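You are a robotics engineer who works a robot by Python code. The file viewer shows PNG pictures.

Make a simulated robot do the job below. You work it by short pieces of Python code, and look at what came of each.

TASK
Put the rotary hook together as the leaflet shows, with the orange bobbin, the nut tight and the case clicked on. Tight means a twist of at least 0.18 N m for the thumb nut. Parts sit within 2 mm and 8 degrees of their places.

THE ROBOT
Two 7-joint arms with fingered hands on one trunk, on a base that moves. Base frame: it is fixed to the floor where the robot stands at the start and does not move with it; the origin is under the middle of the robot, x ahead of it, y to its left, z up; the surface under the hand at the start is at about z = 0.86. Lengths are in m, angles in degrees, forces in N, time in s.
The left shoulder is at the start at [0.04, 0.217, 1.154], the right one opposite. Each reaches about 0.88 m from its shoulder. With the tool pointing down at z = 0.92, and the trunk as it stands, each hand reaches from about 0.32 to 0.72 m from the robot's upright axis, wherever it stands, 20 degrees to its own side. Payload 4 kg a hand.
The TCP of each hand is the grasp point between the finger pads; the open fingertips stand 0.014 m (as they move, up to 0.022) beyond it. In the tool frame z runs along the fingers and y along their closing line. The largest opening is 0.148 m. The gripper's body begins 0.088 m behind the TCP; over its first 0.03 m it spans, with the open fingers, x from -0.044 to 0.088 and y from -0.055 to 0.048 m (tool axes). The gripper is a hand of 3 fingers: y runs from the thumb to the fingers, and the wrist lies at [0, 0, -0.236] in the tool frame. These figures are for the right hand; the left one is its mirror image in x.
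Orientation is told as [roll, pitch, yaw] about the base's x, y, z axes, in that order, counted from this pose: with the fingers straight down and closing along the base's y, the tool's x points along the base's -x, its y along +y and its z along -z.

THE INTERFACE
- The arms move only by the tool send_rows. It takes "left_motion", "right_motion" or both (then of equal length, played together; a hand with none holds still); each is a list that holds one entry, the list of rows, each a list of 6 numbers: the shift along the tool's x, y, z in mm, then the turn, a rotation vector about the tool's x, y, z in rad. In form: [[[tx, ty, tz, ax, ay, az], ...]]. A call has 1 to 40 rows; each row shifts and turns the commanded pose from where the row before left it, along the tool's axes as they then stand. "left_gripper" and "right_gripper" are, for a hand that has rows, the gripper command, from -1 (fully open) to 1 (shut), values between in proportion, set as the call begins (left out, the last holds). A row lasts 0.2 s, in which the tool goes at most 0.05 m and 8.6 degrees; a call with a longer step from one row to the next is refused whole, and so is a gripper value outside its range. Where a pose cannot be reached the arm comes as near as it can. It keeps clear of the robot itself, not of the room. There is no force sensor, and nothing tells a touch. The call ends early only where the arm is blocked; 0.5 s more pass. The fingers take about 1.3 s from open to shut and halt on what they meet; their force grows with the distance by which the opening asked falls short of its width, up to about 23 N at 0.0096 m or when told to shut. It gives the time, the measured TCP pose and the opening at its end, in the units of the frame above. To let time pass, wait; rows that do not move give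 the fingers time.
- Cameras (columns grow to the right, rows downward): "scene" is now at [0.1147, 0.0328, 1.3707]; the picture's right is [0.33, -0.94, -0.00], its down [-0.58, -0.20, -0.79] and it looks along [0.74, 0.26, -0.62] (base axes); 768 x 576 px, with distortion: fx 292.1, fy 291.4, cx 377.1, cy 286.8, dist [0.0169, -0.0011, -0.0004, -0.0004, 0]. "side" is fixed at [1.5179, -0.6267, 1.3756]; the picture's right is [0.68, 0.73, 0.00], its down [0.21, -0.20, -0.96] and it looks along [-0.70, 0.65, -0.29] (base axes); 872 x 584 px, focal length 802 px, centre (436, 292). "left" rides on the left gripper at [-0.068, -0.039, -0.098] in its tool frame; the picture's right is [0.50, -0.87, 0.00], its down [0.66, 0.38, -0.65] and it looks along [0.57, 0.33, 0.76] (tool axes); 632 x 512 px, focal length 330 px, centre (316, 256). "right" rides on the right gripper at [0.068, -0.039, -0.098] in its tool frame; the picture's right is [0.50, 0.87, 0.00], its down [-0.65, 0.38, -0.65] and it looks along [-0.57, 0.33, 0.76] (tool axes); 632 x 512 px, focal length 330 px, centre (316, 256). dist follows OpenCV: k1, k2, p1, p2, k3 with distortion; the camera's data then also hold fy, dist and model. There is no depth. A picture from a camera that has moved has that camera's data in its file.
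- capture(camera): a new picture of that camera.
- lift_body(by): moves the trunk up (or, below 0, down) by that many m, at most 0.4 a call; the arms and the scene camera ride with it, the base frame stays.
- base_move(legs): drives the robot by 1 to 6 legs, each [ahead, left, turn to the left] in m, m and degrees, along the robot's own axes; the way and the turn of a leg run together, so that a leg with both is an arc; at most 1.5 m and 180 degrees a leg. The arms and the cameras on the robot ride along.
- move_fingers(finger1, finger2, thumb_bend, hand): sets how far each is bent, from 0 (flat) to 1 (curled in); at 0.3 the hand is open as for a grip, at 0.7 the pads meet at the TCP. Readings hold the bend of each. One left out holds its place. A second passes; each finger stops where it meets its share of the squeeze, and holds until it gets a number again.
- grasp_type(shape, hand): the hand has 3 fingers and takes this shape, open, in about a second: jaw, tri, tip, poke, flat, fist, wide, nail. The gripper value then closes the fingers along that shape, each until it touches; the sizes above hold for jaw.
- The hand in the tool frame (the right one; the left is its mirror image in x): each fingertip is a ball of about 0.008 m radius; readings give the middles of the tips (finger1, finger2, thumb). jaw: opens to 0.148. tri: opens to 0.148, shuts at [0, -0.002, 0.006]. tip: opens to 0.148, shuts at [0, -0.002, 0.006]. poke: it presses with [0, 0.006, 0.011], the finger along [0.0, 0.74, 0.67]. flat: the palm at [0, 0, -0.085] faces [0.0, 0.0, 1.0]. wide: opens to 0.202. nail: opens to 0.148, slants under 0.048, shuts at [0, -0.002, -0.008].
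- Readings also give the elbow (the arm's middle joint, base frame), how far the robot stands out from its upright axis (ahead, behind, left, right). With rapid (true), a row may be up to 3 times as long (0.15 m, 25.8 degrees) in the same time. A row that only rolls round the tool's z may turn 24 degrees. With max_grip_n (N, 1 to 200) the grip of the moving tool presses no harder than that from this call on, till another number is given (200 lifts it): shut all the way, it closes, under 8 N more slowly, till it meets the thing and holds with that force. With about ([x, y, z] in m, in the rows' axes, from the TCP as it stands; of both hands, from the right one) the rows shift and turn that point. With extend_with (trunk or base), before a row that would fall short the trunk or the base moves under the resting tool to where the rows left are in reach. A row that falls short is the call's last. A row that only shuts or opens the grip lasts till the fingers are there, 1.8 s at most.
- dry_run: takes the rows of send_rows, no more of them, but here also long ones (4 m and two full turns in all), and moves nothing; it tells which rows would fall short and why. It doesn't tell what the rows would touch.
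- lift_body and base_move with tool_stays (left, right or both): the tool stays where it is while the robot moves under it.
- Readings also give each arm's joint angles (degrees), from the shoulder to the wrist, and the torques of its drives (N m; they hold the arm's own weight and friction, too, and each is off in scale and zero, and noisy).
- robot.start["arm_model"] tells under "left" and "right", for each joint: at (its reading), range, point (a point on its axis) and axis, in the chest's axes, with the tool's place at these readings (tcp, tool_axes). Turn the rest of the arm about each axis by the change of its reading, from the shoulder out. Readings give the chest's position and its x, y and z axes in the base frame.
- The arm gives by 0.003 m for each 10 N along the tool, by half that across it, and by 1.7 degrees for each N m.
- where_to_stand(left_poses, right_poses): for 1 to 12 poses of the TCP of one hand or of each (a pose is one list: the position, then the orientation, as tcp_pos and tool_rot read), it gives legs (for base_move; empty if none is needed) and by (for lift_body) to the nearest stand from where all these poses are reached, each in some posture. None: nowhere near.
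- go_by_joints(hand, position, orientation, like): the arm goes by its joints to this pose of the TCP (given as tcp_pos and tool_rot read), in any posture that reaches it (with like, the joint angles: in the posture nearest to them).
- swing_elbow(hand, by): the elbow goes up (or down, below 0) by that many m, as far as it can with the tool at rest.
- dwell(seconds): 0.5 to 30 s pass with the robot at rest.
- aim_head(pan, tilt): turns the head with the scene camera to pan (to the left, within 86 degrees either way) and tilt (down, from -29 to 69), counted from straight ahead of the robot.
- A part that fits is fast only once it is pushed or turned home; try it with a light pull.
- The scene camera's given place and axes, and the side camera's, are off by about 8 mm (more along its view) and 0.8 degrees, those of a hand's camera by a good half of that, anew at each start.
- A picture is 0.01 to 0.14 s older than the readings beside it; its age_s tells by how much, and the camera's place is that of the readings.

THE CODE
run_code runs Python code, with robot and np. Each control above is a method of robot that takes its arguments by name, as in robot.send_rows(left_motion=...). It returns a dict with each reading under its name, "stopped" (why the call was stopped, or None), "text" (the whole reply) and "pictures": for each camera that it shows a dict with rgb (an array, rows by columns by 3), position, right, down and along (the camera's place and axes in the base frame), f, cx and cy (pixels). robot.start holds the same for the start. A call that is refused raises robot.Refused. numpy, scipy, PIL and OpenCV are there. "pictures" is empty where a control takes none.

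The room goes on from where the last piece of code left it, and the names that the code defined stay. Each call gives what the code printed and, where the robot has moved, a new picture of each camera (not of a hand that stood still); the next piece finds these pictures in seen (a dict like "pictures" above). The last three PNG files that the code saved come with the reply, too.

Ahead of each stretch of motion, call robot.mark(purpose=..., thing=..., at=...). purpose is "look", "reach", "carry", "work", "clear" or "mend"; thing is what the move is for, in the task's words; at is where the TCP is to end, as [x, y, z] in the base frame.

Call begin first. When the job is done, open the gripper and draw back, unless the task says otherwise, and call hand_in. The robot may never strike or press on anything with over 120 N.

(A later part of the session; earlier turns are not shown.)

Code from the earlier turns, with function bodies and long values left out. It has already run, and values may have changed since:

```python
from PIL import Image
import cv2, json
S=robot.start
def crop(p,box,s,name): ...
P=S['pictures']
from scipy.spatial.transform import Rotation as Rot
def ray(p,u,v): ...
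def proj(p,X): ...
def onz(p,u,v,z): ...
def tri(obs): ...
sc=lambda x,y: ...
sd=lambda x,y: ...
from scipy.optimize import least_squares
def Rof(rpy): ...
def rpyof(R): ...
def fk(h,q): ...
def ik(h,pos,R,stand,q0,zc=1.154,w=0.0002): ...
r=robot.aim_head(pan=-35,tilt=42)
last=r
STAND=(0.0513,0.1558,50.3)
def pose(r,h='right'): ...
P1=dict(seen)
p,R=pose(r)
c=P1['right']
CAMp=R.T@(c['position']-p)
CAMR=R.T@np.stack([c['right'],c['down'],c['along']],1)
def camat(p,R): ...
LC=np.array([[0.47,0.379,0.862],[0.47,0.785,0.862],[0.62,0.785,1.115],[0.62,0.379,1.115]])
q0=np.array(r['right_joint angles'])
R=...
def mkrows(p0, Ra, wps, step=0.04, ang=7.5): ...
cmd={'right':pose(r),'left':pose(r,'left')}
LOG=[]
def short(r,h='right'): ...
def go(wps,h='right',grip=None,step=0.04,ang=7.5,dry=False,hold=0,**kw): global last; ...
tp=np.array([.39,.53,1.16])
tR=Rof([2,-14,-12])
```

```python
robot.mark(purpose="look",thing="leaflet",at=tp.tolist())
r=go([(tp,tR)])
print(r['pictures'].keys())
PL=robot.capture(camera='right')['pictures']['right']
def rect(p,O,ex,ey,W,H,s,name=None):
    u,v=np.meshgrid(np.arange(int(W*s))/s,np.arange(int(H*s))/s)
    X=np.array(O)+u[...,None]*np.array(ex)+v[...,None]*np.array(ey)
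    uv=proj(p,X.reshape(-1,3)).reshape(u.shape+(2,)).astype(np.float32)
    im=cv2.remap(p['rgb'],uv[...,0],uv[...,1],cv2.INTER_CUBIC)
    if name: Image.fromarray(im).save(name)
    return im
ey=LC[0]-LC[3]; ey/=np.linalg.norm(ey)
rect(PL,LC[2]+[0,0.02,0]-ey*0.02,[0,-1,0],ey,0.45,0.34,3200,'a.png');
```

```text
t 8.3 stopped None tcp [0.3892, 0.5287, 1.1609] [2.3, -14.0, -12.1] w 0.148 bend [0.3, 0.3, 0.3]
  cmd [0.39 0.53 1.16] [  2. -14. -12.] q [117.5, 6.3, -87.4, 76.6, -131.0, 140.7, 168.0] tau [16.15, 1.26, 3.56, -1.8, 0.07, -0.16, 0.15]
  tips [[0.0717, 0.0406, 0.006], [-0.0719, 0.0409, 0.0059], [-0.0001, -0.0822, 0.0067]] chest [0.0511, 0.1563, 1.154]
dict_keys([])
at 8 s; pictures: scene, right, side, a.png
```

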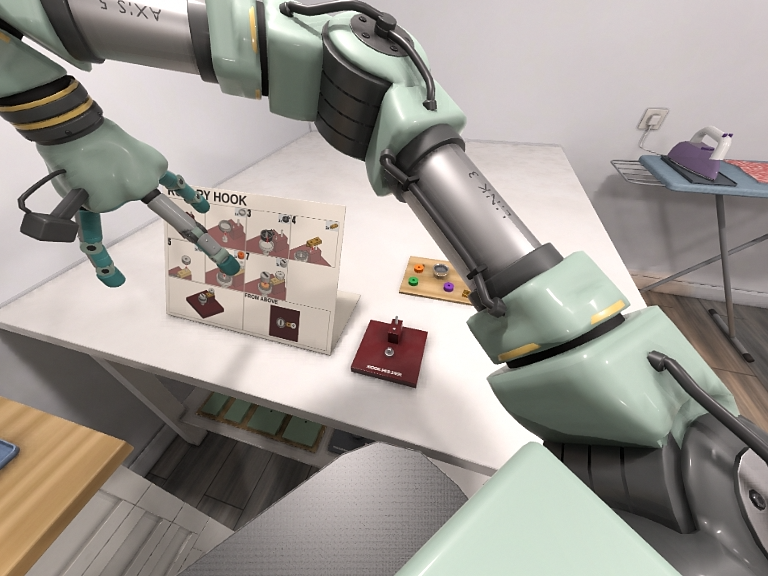

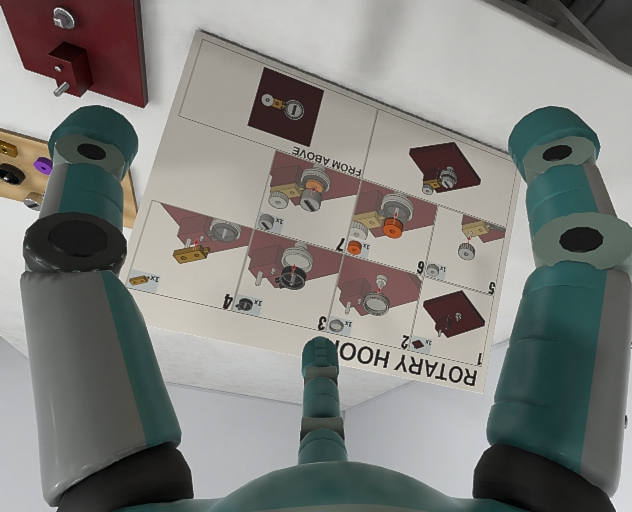

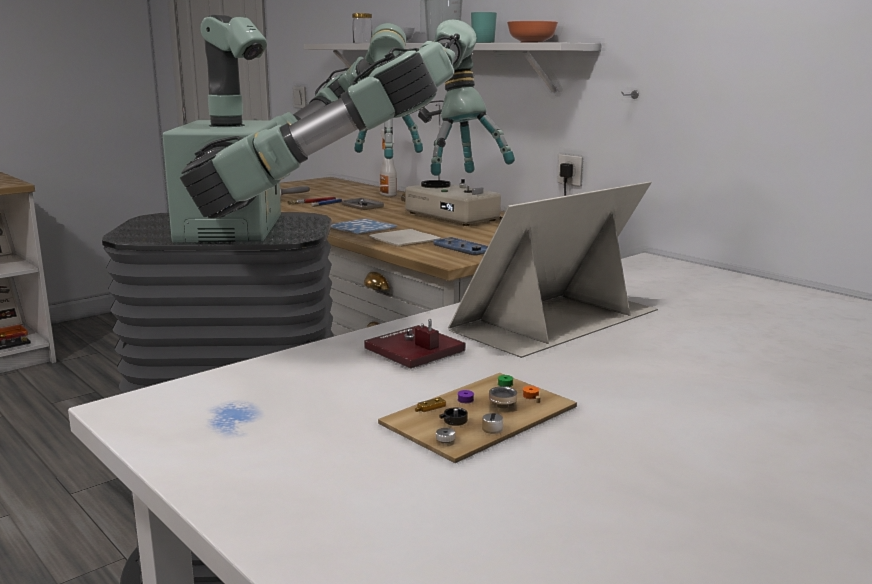

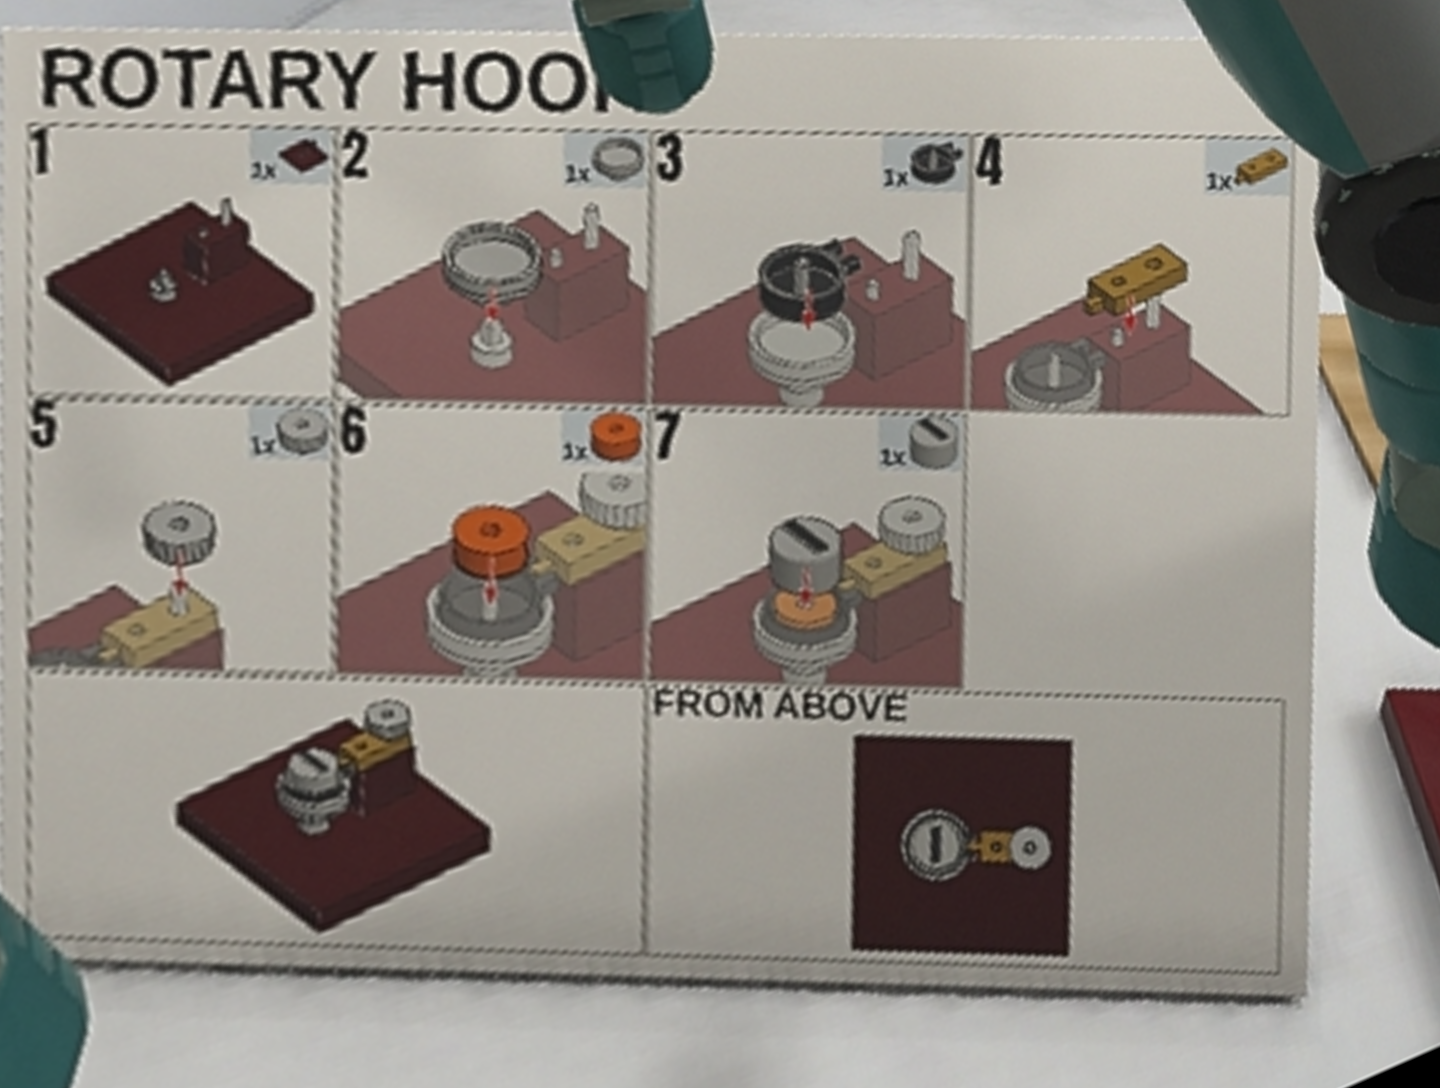

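```python
def cap(cam='right',n=4):
    ps=[robot.capture(camera=cam)['pictures'][cam] for i in range(n)]
    p=dict(ps[-1]); p['rgb']=np.mean([q['rgb'].astype(float) for q in ps],0).round().astype(np.uint8)
    return p
PL=cap(n=6)
O=LC[2]+[0,0.02,0]-ey*0.02
ex=np.array([0,-1.,0])
rect(PL,O+ex*0.1+ey*0.035,ex,ey,0.31,0.1,5500,'a.png');
rect(PL,O+ex*0.0+ey*0.12,ex,ey,0.31,0.1,5500,'b.png');
rect(PL,O+ex*0.04+ey*0.21,ex,ey,0.31,0.1,5500,'c.png');
```

```text
at 8 s; pictures: a.png, b.png, c.png
```

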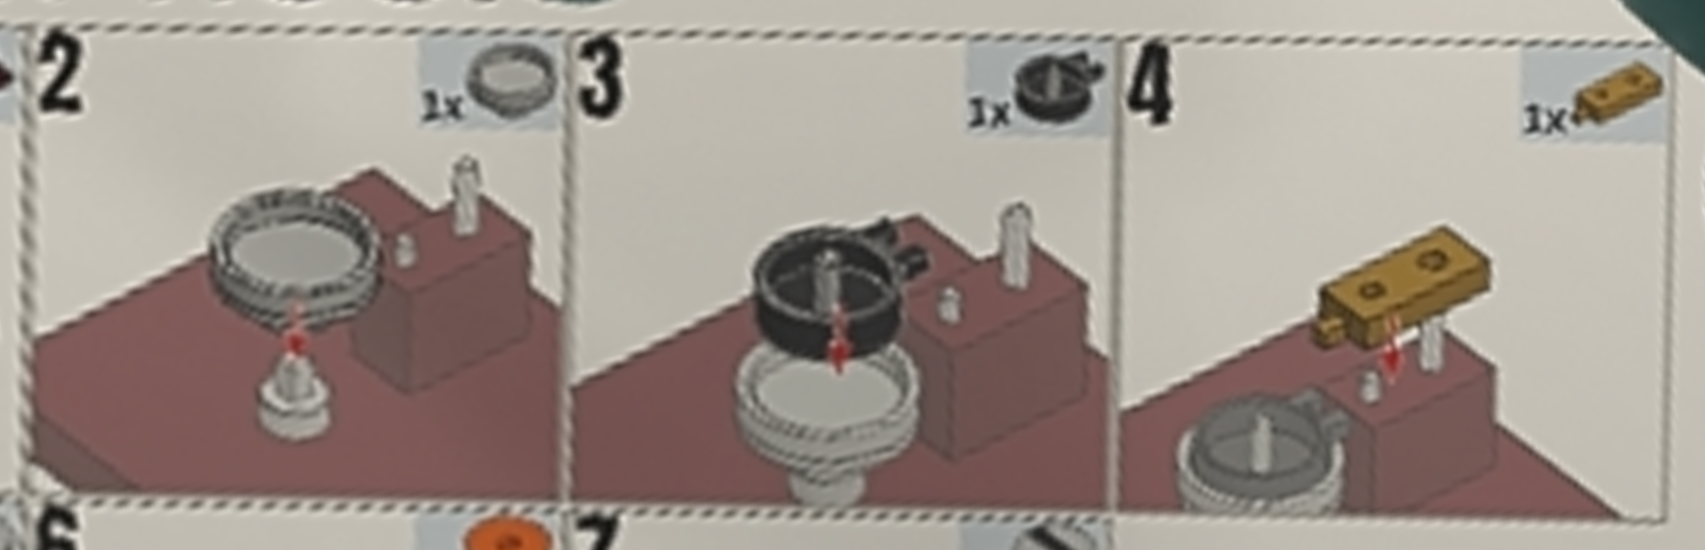

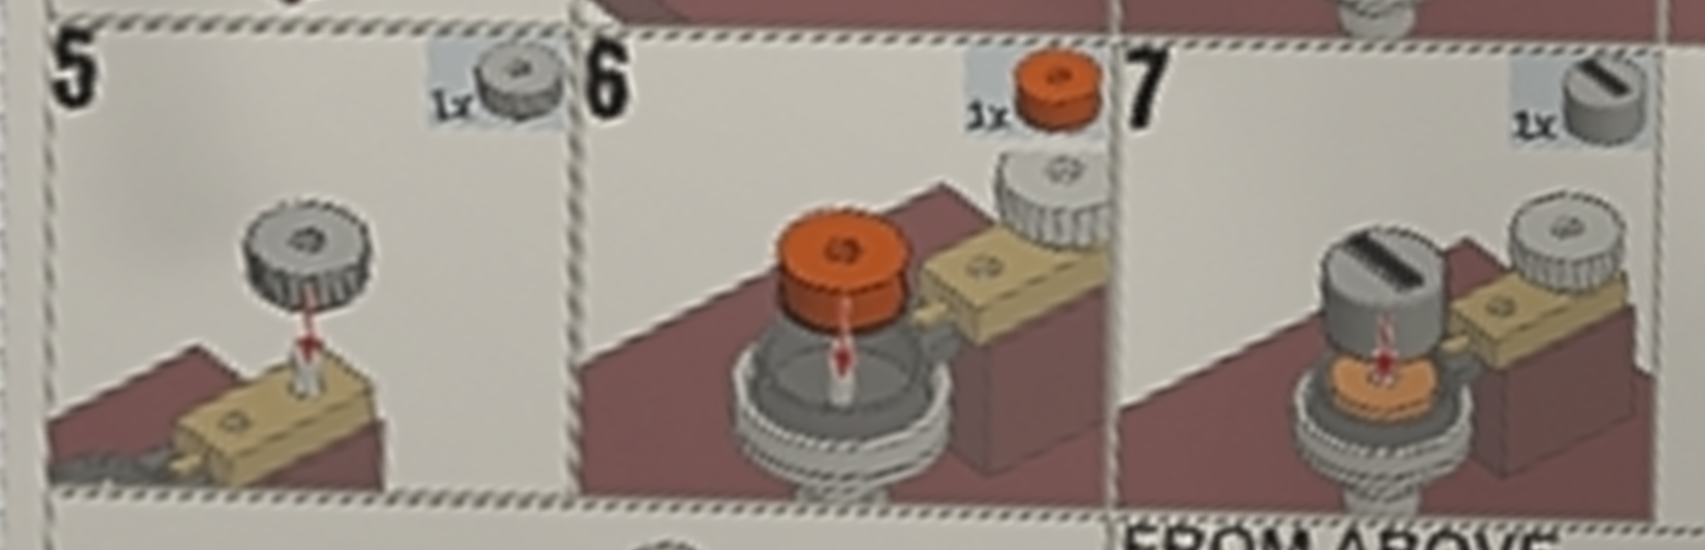

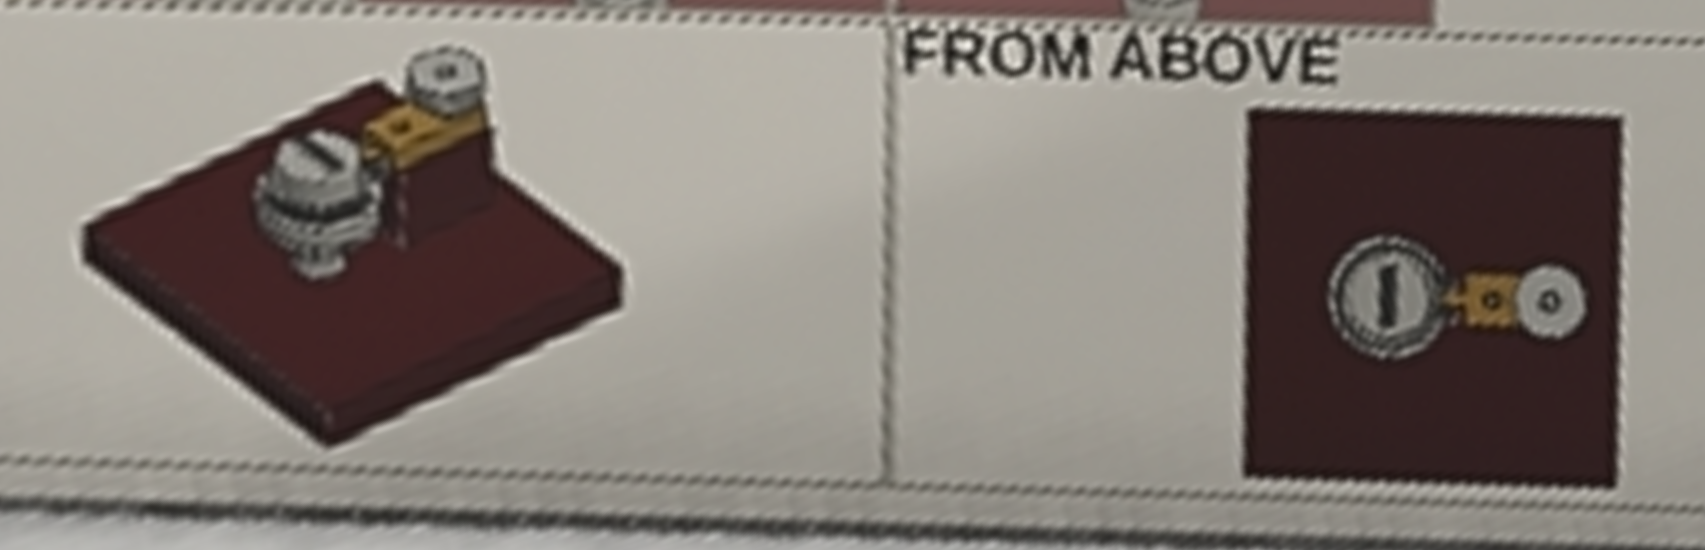

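```python
def gw(w): return float(np.clip(1-w/0.074,-1,1))
VIEWS={}
def snap(name,cam='right',n=4):
    p=cap(cam,n); 
    if cam in('right','left'):
        p['tcp']=pose(last,cam); p['tips']=np.array(last[cam+'_fingertips'])
    VIEWS[name]=p; Image.fromarray(p['rgb']).save('/tmp/%s.png'%name); return p
PL['tcp']=pose(last); VIEWS['leaf']=PL
P1['right']['tcp']=(np.array([0.3341,0.4088,1.1186]),Rof([-0.2,0.1,50.3])); VIEWS['v1']=P1['right']
P['right']['tcp']=pose(S); VIEWS['v0']=P['right']
robot.mark(purpose="reach",thing="hook cup",at=[0.781,0.191,0.89])
r=go([([0.46,0.34,1.07],Rof([0,-4,16])),([0.52,0.25,1.0],Rof([0,0,30]))],grip=gw(0.066))
p=snap('h1')
crop(p,(166,0,466,260),4,'a.png')
```

```text
t 11.7 stopped None tcp [0.5199, 0.2484, 1.0014] [0.2, 0.2, 30.0] w 0.066 bend [0.52, 0.52, 0.52]
  cmd [0.52 0.25 1.  ] [ 0.  0. 30.] q [98.5, 64.1, -82.7, 126.5, -121.0, 123.7, 131.0] tau [10.84, -3.24, 3.66, -1.16, 0.16, -0.09, 0.19]
  tips [[0.0349, 0.0192, 0.006], [-0.0353, 0.0208, 0.006], [0.0003, -0.0411, 0.0058]] chest [0.0526, 0.1538, 1.1546]
at 12 s; pictures: scene, right, side, h1.png, a.png
```

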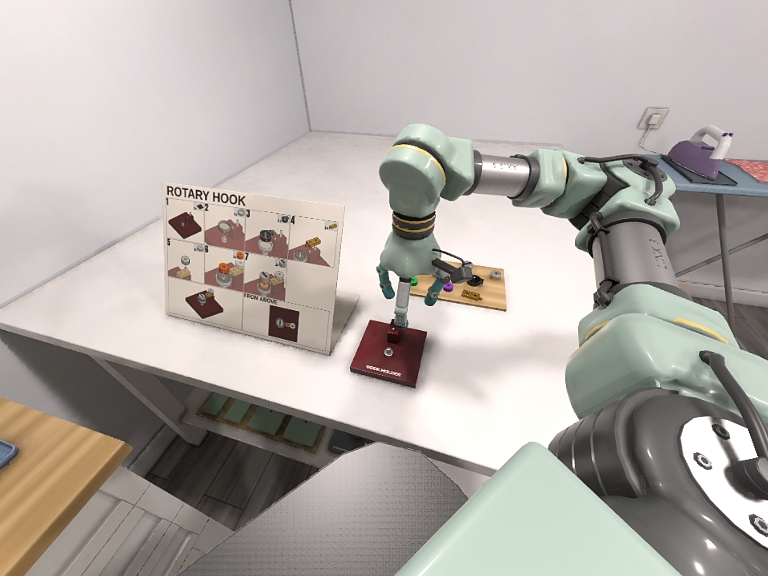

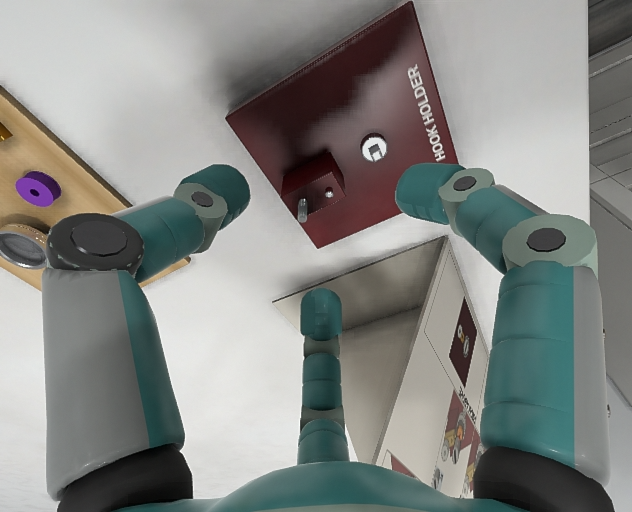

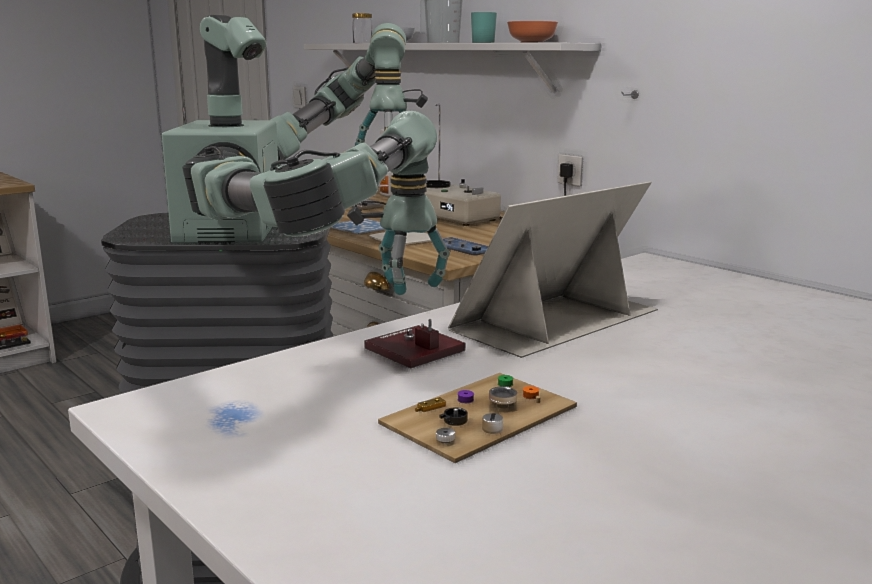

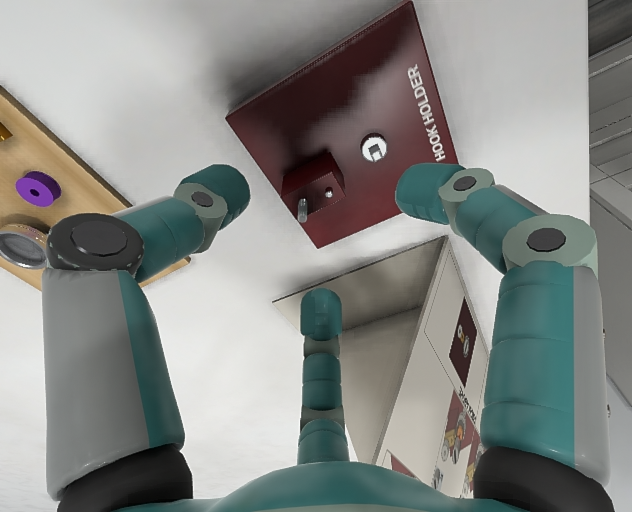

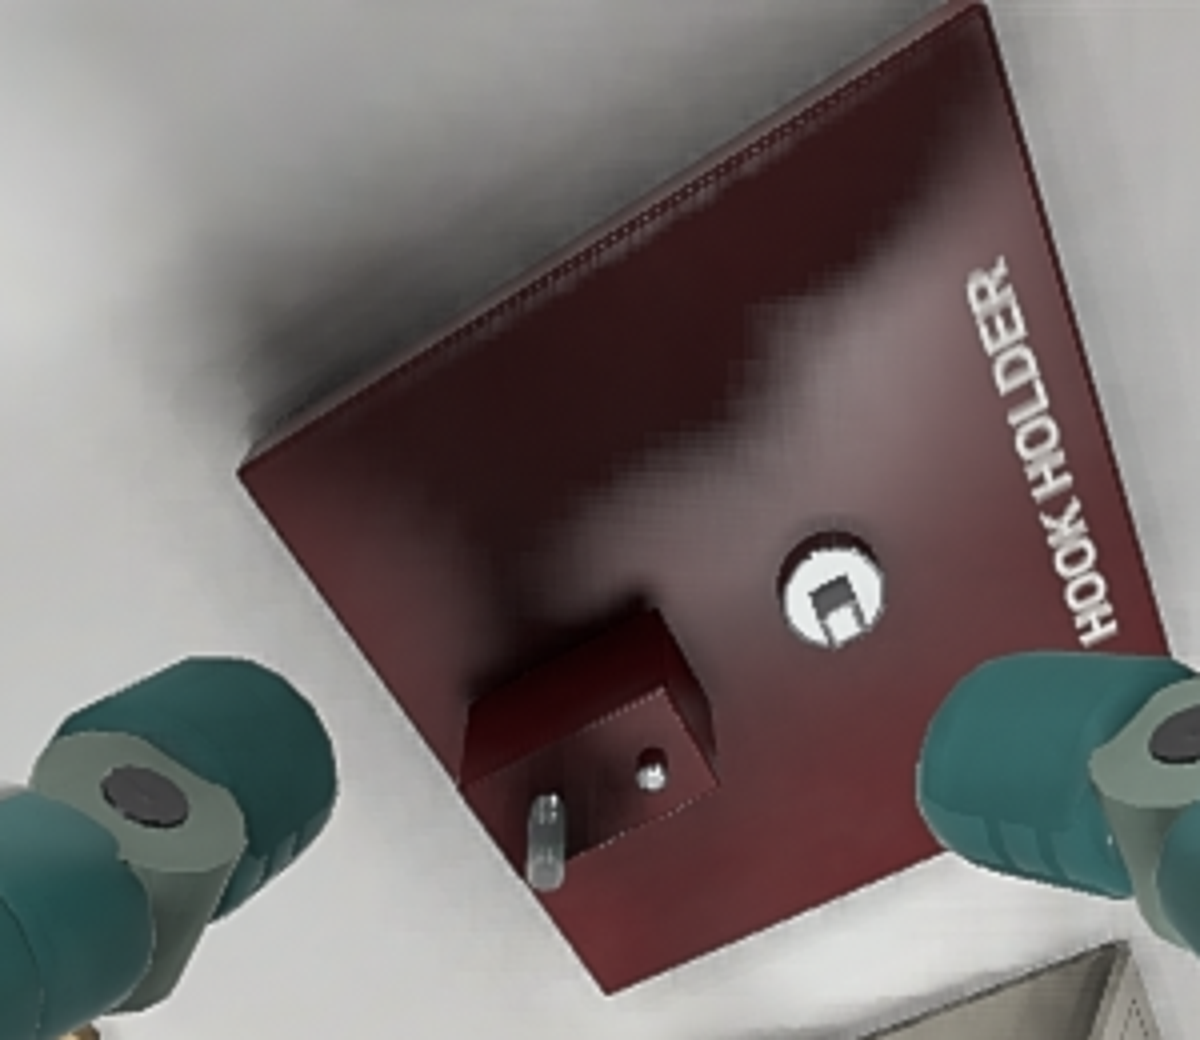

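```python
crop(p,(350,125,400,175),16,'a.png')
r=go([([0.66,0.21,0.99],Rof([0,0,14])),([0.775,0.185,0.955],Rof([0,0,0]))])
p=snap('t1')
crop(p,(166,40,466,300),4,'b.png')
```

```text
t 14.4 stopped None tcp [0.776, 0.1832, 0.9559] [0.3, 0.1, 0.0] w 0.066 bend [0.52, 0.52, 0.52]
  cmd [0.775 0.185 0.955] [ 0.  0. -0.] q [93.9, 68.0, -88.2, 75.3, -129.1, 117.0, 108.4] tau [10.89, -3.33, 4.19, -0.7, 0.18, -0.23, 0.24]
  tips [[0.0349, 0.0192, 0.006], [-0.0353, 0.0208, 0.006], [0.0003, -0.0411, 0.0058]] chest [0.0531, 0.1544, 1.1541]
at 14 s; pictures: scene, right, side, a.png, t1.png, b.png
```

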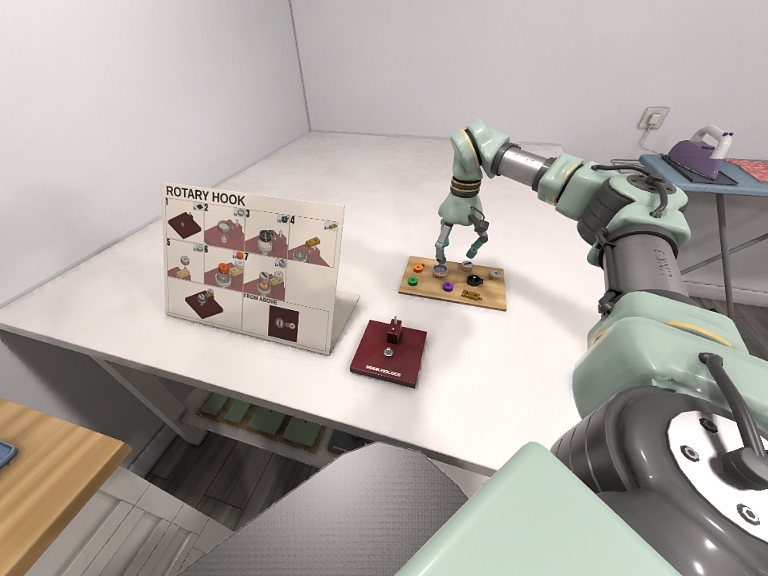

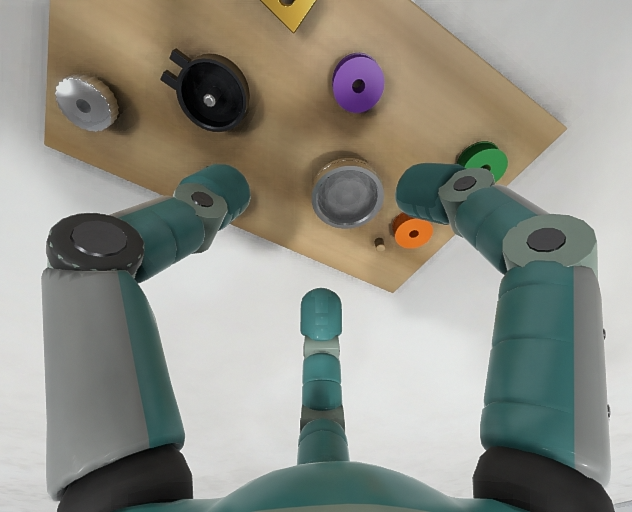

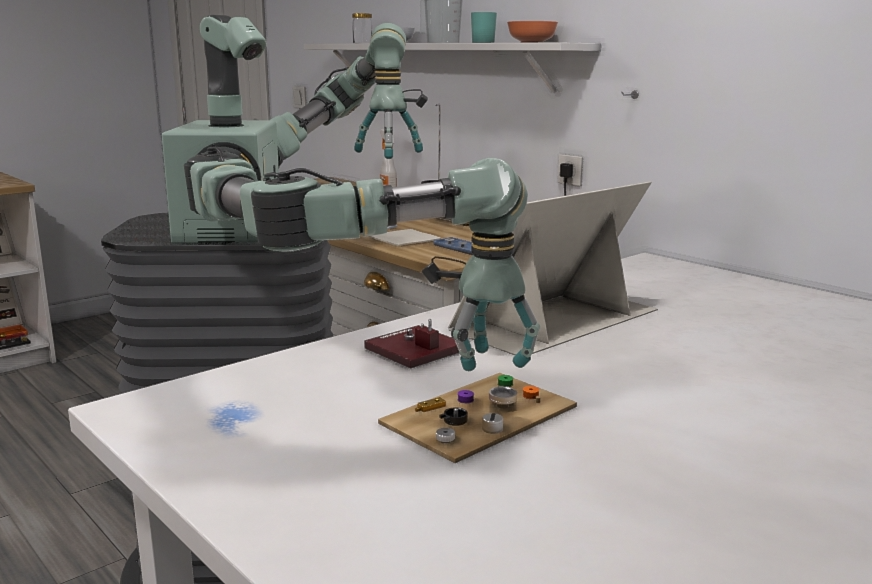

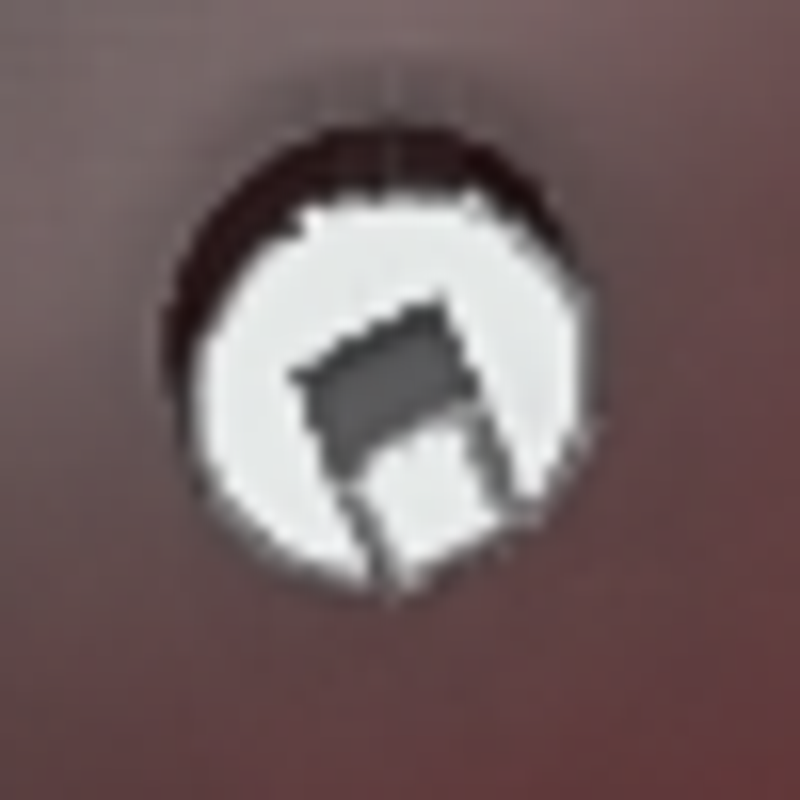

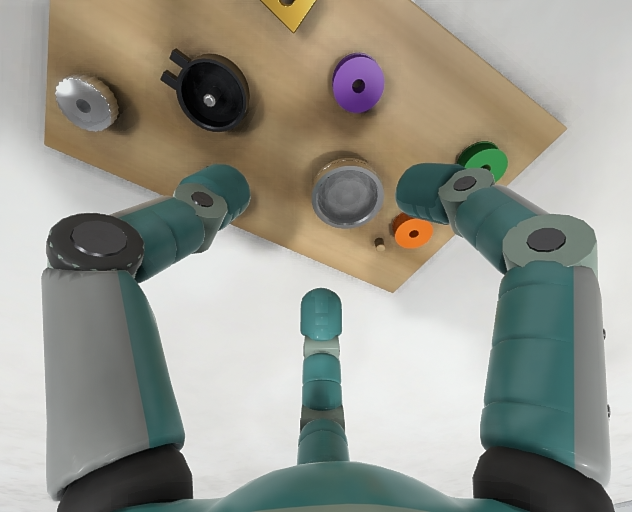

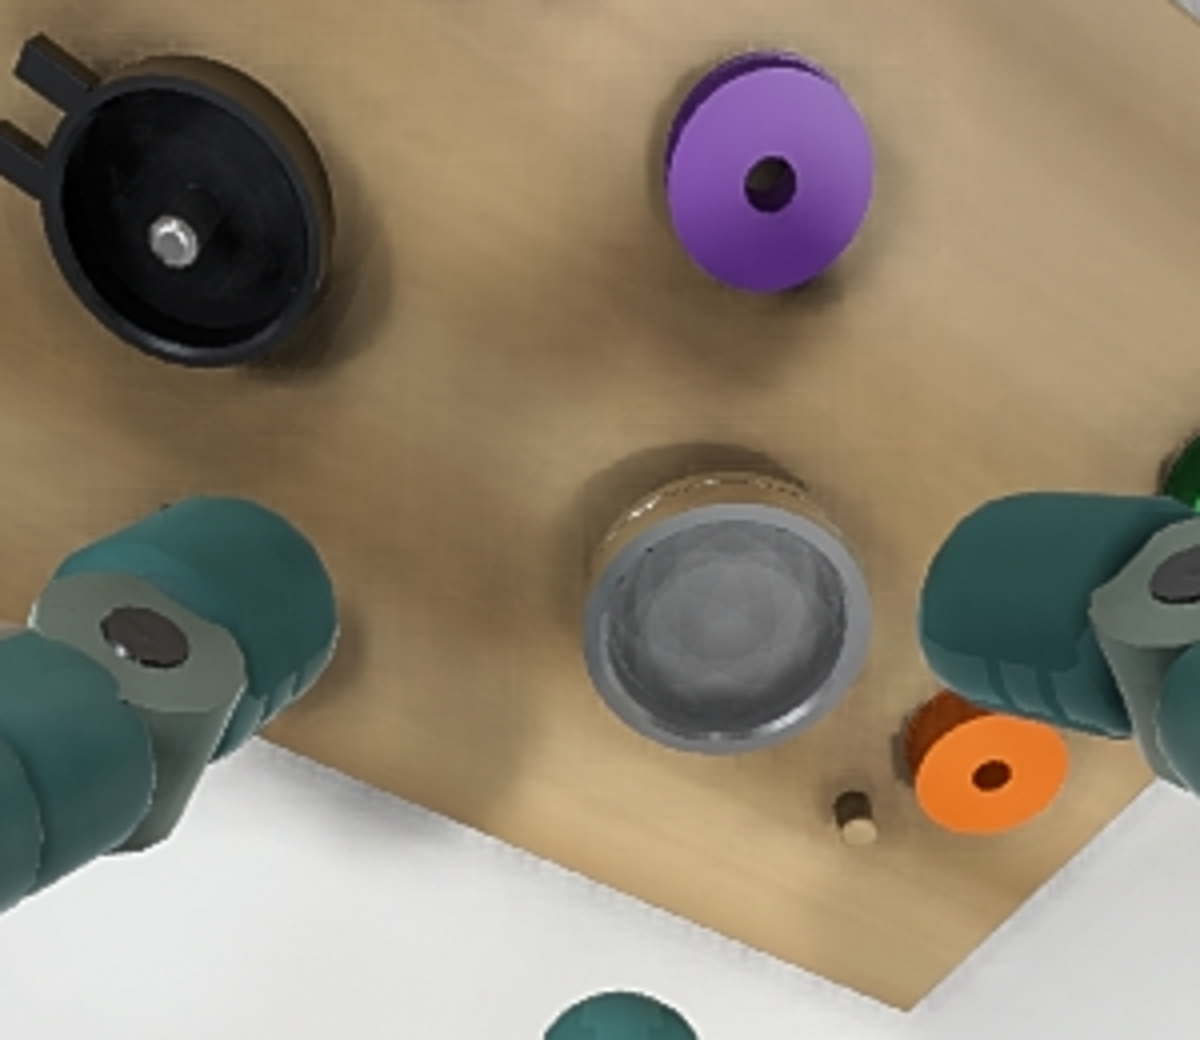

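```python
from PIL import ImageDraw
def tiles(items,name,half=12,s=12,cols=5):
    # items: (view,u,v,label)
    n=len(items); W=2*half*s; im=Image.new('RGB',(W*min(cols,n),W*((n+cols-1)//cols)))
    for i,(p,u,v,lab) in enumerate(items):
        src=Image.fromarray(p['rgb'])
        t=src.transform((W,W),Image.AFFINE,(1/s,0,u-half,0,1/s,v-half),Image.BICUBIC)
        d=ImageDraw.Draw(t); c=W/2
        for a,b in [((c-14,c),(c-4,c)),((c+4,c),(c+14,c)),((c,c-14),(c,c-4)),((c,c+4),(c,c+14))]: d.line([a,b],fill=(0,255,255))
        d.text((3,3),'%s %.1f %.1f'%(lab,u,v),fill=(255,255,0)); d.rectangle([0,0,W-1,W-1],outline=(255,255,255))
        im.paste(t,((i%cols)*W,(i//cols)*W))
    im.save(name)
OBS={
'h1':{'hC':(225.5,118),'hD':(412,0.8),'hB':(318,248.7),'stud':(302.6,218),'pin':(328.9,193.8),'shaft':(377,156),'purple':(34.5,192.5),'bl1':(331.8,171.7),'bl2':(345.7,196)},
't1':{'tA':(567,128),'tB':(392.5,293),'tC':(44.5,146),'purple':(358.5,86),'orange':(414,233.8),'peg':(380.5,247.8),'nut':(83,106)},
'leaf':{'hB':(143,107),'hC':(8,66),'stud':(57,94),'pin':(57,69),'shaft':(60,20),'purple':(41,166)},
'v0':{'hA':(527,276),'hC':(401.5,295),'hD':(463,238),'stud':(453,330),'shaft':(476,289),'tA':(396,346),'tD':(270,301),'tC':(233.5,350),'tB':(348,385),'orange':(352,372),'green':(371,358),'nut':(253,348)},
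'v1':{'hA':(182,24),'hB':(43,50)}}
it=[(VIEWS[k],*uv,k+':'+n) for k,o in OBS.items() for n,uv in o.items()]
tiles(it[:20],'a.png');tiles(it[20:],'b.png')
```

```text
at 14 s; pictures: a.png, b.png
```

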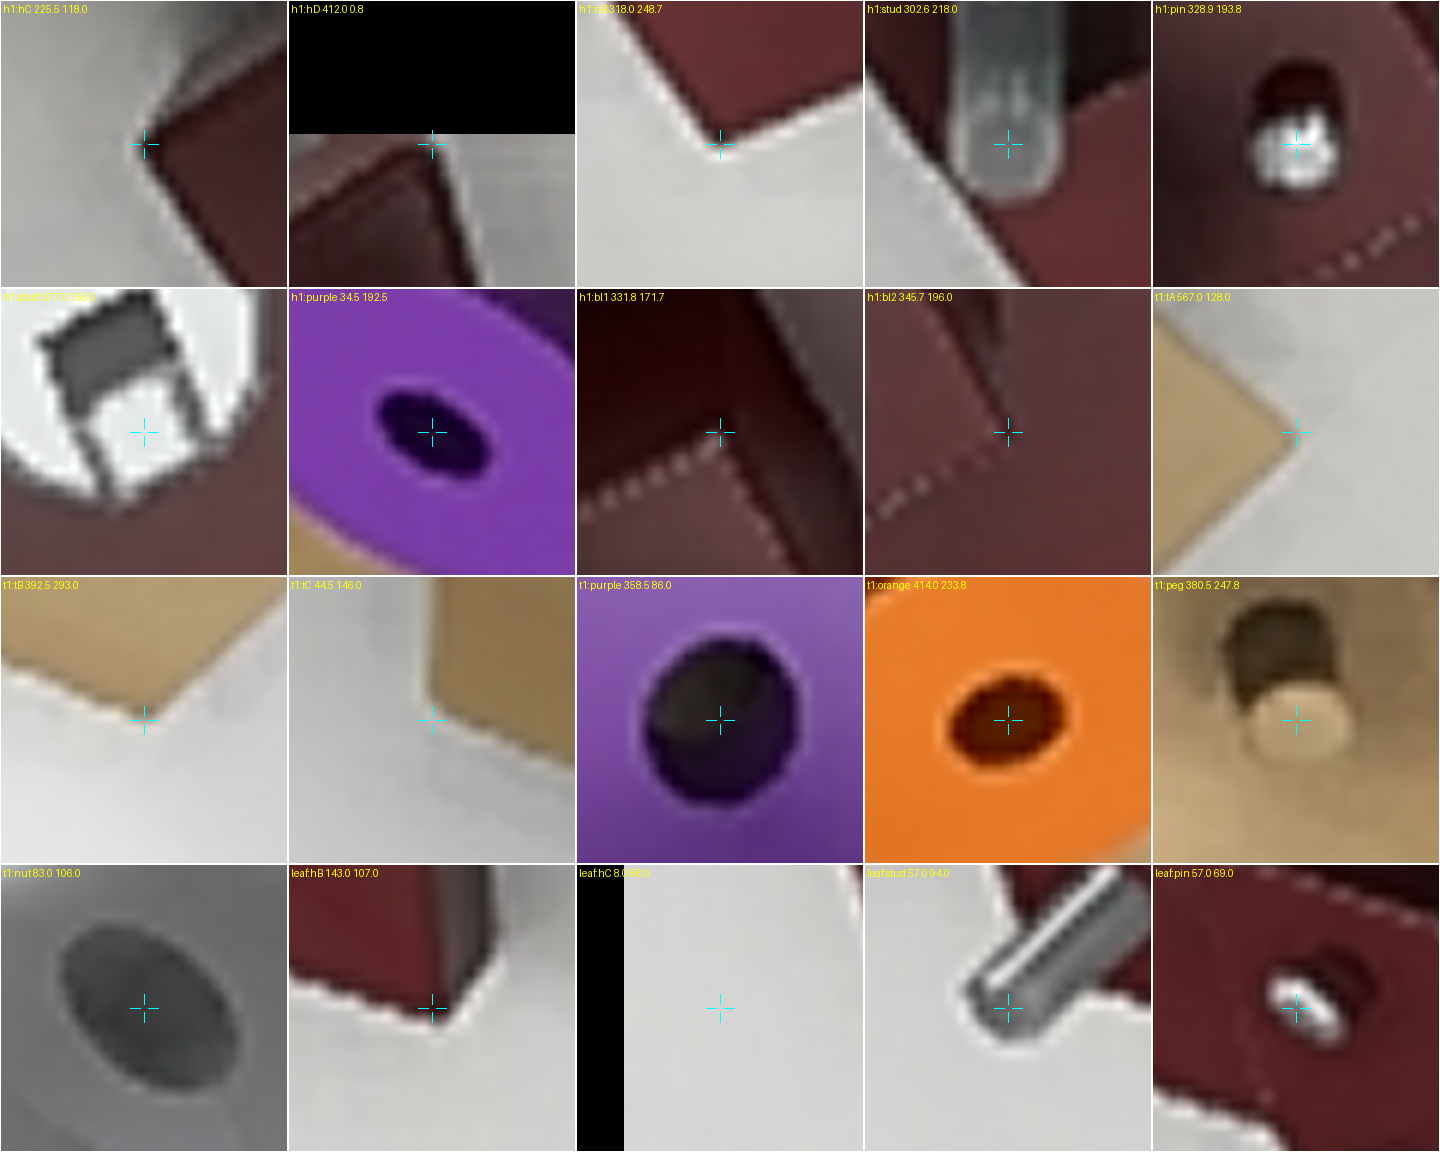

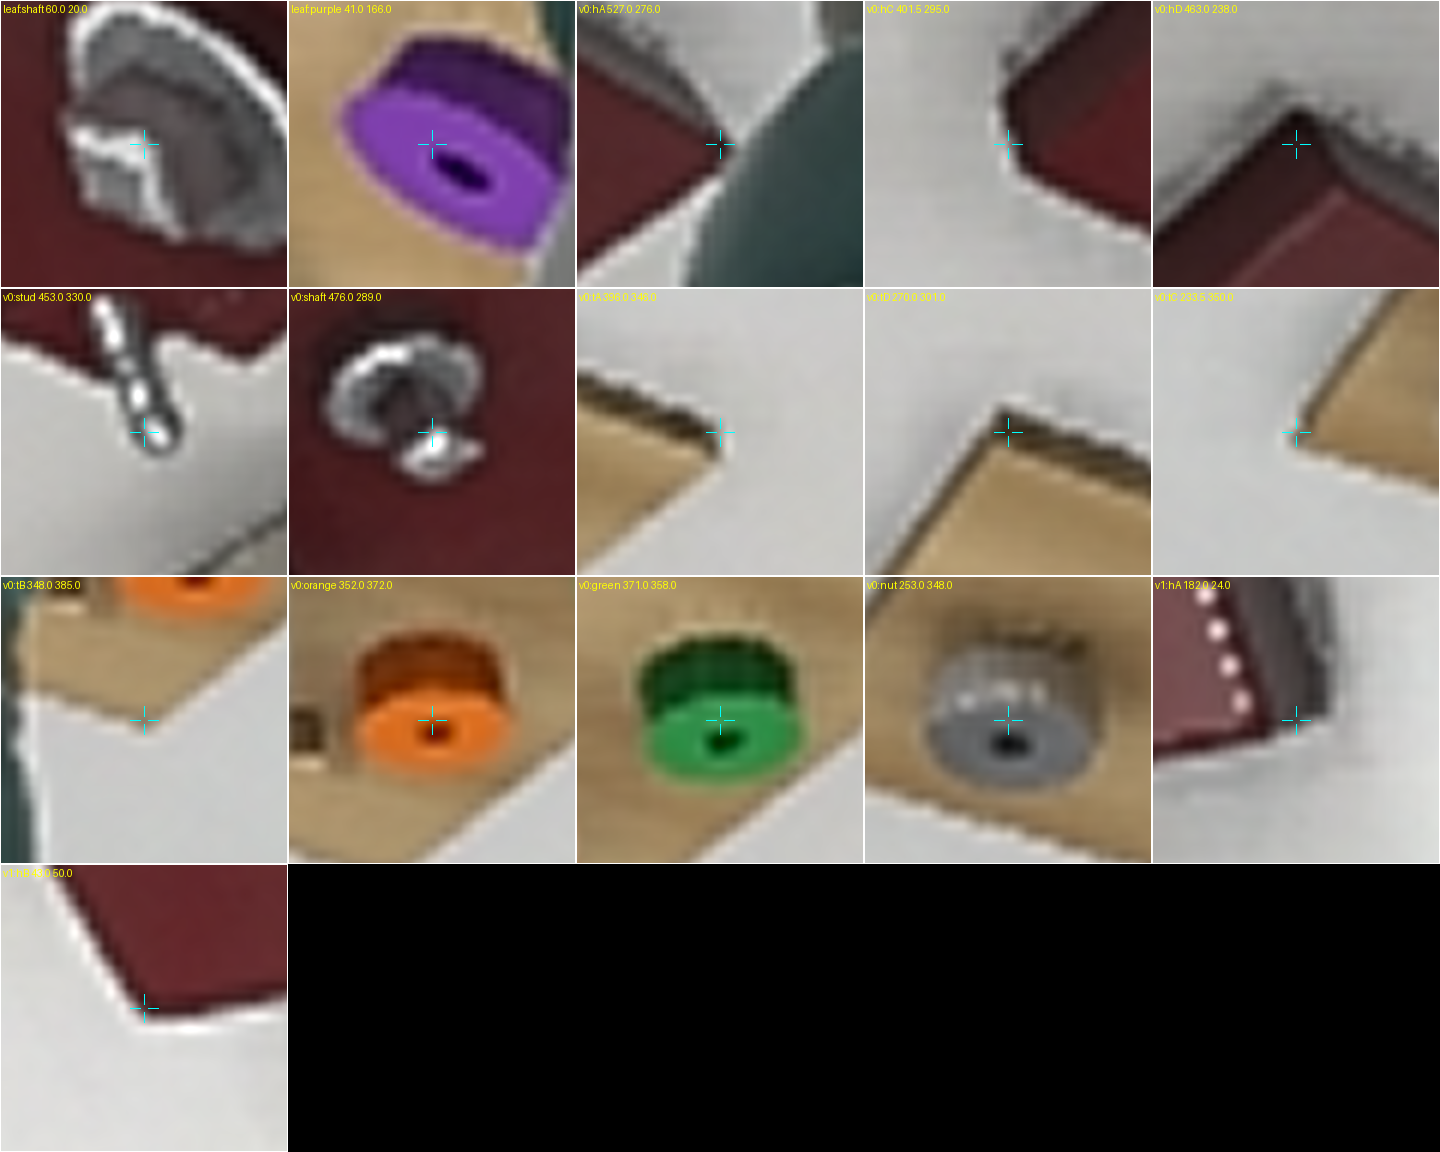

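```python
OBS={
'h1':{'hC':(225.5,118),'hD':(412.2,1.0),'hB':(318,249),'stud':(302.4,218.3),'pin':(328.8,194.6),'shaft':(376.9,156),'purple':(34.7,192.7)},
't1':{'tA':(567.2,128.2),'tB':(392.8,293.2),'tC':(44.2,144.7),'purple':(358.6,86.1),'orange':(413.9,233.9),'nut':(83.4,106)},
'leaf':{'hB':(143.6,108.2),'stud':(56.5,94),'pin':(57.5,69.3),'shaft':(58,23),'purple':(43.5,168.5)},
'v0':{'hA':(528.5,277),'hC':(402.5,297),'hD':(466.6,241.5),'stud':(454.2,330.3),'shaft':(476.5,291),'tA':(395.9,348),'tC':(233,350.9),'tB':(348.4,385.9),'orange':(352.2,373),'nut':(253.2,350)},
'v1':{'hA':(180,25.7),'hB':(42.8,51)}}
def Rc(p): 
    M=np.stack([p['right'],p['down'],p['along']],1); U,_,Vt=np.linalg.svd(M); return U@Vt
for k in OBS:
    p=VIEWS[k]; t,R=p['tcp']; print(k,R.T@(p['position']-t)*1000,Rot.from_matrix(CAMR.T@R.T@Rc(p)).as_rotvec(degrees=True))
names=sorted({n for o in OBS.values() for n in o})
for n in names: print(n,*tri([(VIEWS[k],*o[n]) for k,o in OBS.items() if n in o]))
```

```text
h1 [ 68.6359 -38.7486 -97.7969] [-0.043  -0.1916 -0.1064]
t1 [ 67.0715 -39.4854 -98.3912] [-0.0259 -0.2732 -0.0848]
leaf [ 67.5569 -39.9957 -97.6787] [ 0.0053 -0.1746 -0.007 ]
v0 [ 66.5708 -38.5293 -97.8514] [ 0.0279 -0.2657 -0.1036]
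v1 [ 67.9892 -39.3613 -98.8447] [-0.  0. -0.]
hA [0.4472 0.3464 0.8686] [0.0035 0.0035]
hB [0.5708 0.3419 0.8777] [0.0014 0.0033 0.0026]
hC [0.5727 0.2139 0.8708] [0.0032 0.0032]
hD [0.4438 0.215  0.8755] [0.0035 0.0035]
nut [0.814  0.0666 0.8772] [0.001 0.001]
orange [0.7922 0.2663 0.8772] [0.0011 0.0011]
pin [0.528  0.278  0.9172] [0.0021 0.0021]
purple [0.7342 0.1831 0.8768] [0.0036 0.0016 0.0028]
shaft [0.4942 0.2774 0.8952] [0.0037 0.0019 0.0028]
stud [0.5497 0.2765 0.9271] [0.0042 0.002  0.003 ]
tA [0.6966 0.3005 0.8646] [0.0012 0.0012]
tB [0.8522 0.2983 0.8681] [0.0013 0.0013]
tC [0.8589 0.0419 0.8617] [0.0009 0.0009]
at 14 s; pictures: none, as the robot has not moved
```

```python
NOMp=np.array([0.068,-0.039,-0.098])
a=np.radians(30); 
_r=np.array([0.5,0.8660,0]); _a=np.array([-0.6533*0.8660,0.6533*0.5,0.7571]); _a/=np.linalg.norm(_a); _d=np.cross(_a,_r)
NOMR=np.stack([_r,_d,_a],1)
def tcp_from_cam(p):
    R=Rc(p)@NOMR.T; return p['position']-R@NOMp,R
for k in OBS:
    t,R=tcp_from_cam(VIEWS[k]); print(k,t,rpyof(R).round(2),VIEWS[k]['tcp'][0],rpyof(VIEWS[k]['tcp'][1]))
def corr(p,x):
    R=Rc(p); M=R@Rot.from_rotvec(np.radians(x[3:6])).as_matrix()
    q=dict(p); q.update(position=p['position']+R@np.array(x[:3])/1000,right=M[:,0],down=M[:,1],along=M[:,2]); return q
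def BA(OBS,extra=None,sp=0.3,sr=0.05,verbose=True):
    vs=list(OBS); names=sorted({n for o in OBS.values() for n in o if sum(n in oo for oo in OBS.values())>1})
    X0=np.array([tri([(VIEWS[k],*o[n]) for k,o in OBS.items() if n in o])[0] for n in names])
    def f(z,show=False):
        x=z[:6]; dv=z[6:6+6*len(vs)].reshape(-1,6); X=z[6+6*len(vs):].reshape(-1,3)/1000
        res=[x[:3]/3,x[3:]/0.4]
        for i,k in enumerate(vs):
            c=corr(VIEWS[k],x+dv[i]); res+=[dv[i,:3]/sp,dv[i,3:]/sr]
            for n,uv in OBS[k].items():
                if n in names:
                    e=proj(c,X[names.index(n)])[0]-uv; res.append(e/0.4)
                    if show and np.abs(e).max()>0.6: print('  res',k,n,e)
        if extra: res.append(extra(x,dict(zip(names,X))))
        return np.concatenate(res)
    s=least_squares(f,np.r_[np.zeros(6+6*len(vs)),X0.ravel()*1000],loss='soft_l1')
    f(s.x,True); cov=np.linalg.inv(s.jac.T@s.jac); sd_=np.sqrt(np.diag(cov))
    X=dict(zip(names,s.x[6+6*len(vs):].reshape(-1,3)/1000))
    if verbose:
        print('x',s.x[:6],'sd',sd_[:6],'cost',s.cost)
        print('dv',dict(zip(vs,s.x[6:6+6*len(vs)].reshape(-1,6).round(2).tolist())))
        for i,n in enumerate(names): print(n,X[n],sd_[6+6*len(vs)+3*i:][:3].round(1))
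    return s.x[:6],X
def ex1(x,X):
    return np.array([X['hA'][2]-X['hB'][2],X['hC'][2]-X['hB'][2],X['hD'][2]-X['hB'][2],X['tA'][2]-X['tB'][2],X['tC'][2]-X['tB'][2],X['orange'][2]-X['purple'][2]])/0.0002
CX,X=BA(OBS,ex1)
def toolcam(x): 
    return corr(dict(position=NOMp,right=NOMR[:,0],down=NOMR[:,1],along=NOMR[:,2],f=330.,cx=316.,cy=256.),x)
print(proj(toolcam(CX),VIEWS['t1']['tips']),proj(toolcam(np.zeros(6)),VIEWS['t1']['tips']))
```

```text
h1 [0.5194 0.2484 1.0013] [ 0.17  0.08 30.03] [0.5199 0.2484 1.0014] [ 0.2  0.2 30. ]
t1 [0.7772 0.1825 0.9564] [ 0.22 -0.03 -0.04] [0.776  0.1832 0.9559] [0.3 0.1 0. ]
leaf [0.3896 0.5276 1.1607] [  2.32 -14.04 -12.13] [0.3892 0.5287 1.1609] [  2.3 -14.  -12.1]
v0 [ 0.3802 -0.0546  1.1184] [-0.01  0.01 -0.02] [ 0.3786 -0.0549  1.1185] [ 0.1  0.1 -0. ]
v1 [0.3341 0.4087 1.1195] [-0.06  0.12 50.38] [0.3341 0.4088 1.1186] [-0.2  0.1 50.3]
x [-4.6195 -4.3708 -5.8537  0.0763  0.3837  0.0544] sd [1.4327 3.5726 3.738  0.0974 0.0982 0.1163] cost 9.703723020114934
dv {'h1': [-0.34, 0.38, 0.05, -0.03, -0.04, -0.01], 't1': [0.01, -0.12, 0.03, 0.01, -0.0, 0.01], 'leaf': [-0.0, 0.01, -0.04, -0.0, -0.0, -0.0], 'v0': [0.1, -0.02, -0.07, 0.0, 0.03, -0.02], 'v1': [0.11, -0.16, -0.0, 0.02, 0.02, 0.03]}
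hA [0.4426 0.3385 0.8748] [1.  1.  5.1]
hB [0.5708 0.3359 0.8748] [1.  1.2 5.1]
hC [0.5683 0.207  0.8748] [0.9 1.1 5.1]
hD [0.4402 0.2095 0.8749] [0.9 1.  5.1]
nut [0.808  0.0614 0.879 ] [1.2 1.5 5.5]
orange [0.7886 0.2636 0.8753] [1.3 1.4 5.4]
pin [0.527  0.272  0.9131] [0.9 1.1 5.1]
purple [0.7314 0.1774 0.8753] [1.  1.2 5.4]
shaft [0.4907 0.273  0.8936] [0.9 1.1 5. ]
stud [0.5466 0.2718 0.9261] [0.9 1.2 5.1]
tA [0.6909 0.2971 0.8644] [0.9 1.4 5.2]
tB [0.8511 0.298  0.8644] [1.3 1.6 5.3]
tC [0.8517 0.0376 0.8643] [1.1 1.4 5.3]
[[417.2848 202.9527]
 [323.4971 310.8287]
 [229.6627 202.7798]] [[411.9085 187.4162]
 [316.2881 303.2234]
 [214.7047 187.2253]]
at 14 s; pictures: none, as the robot has not moved
```

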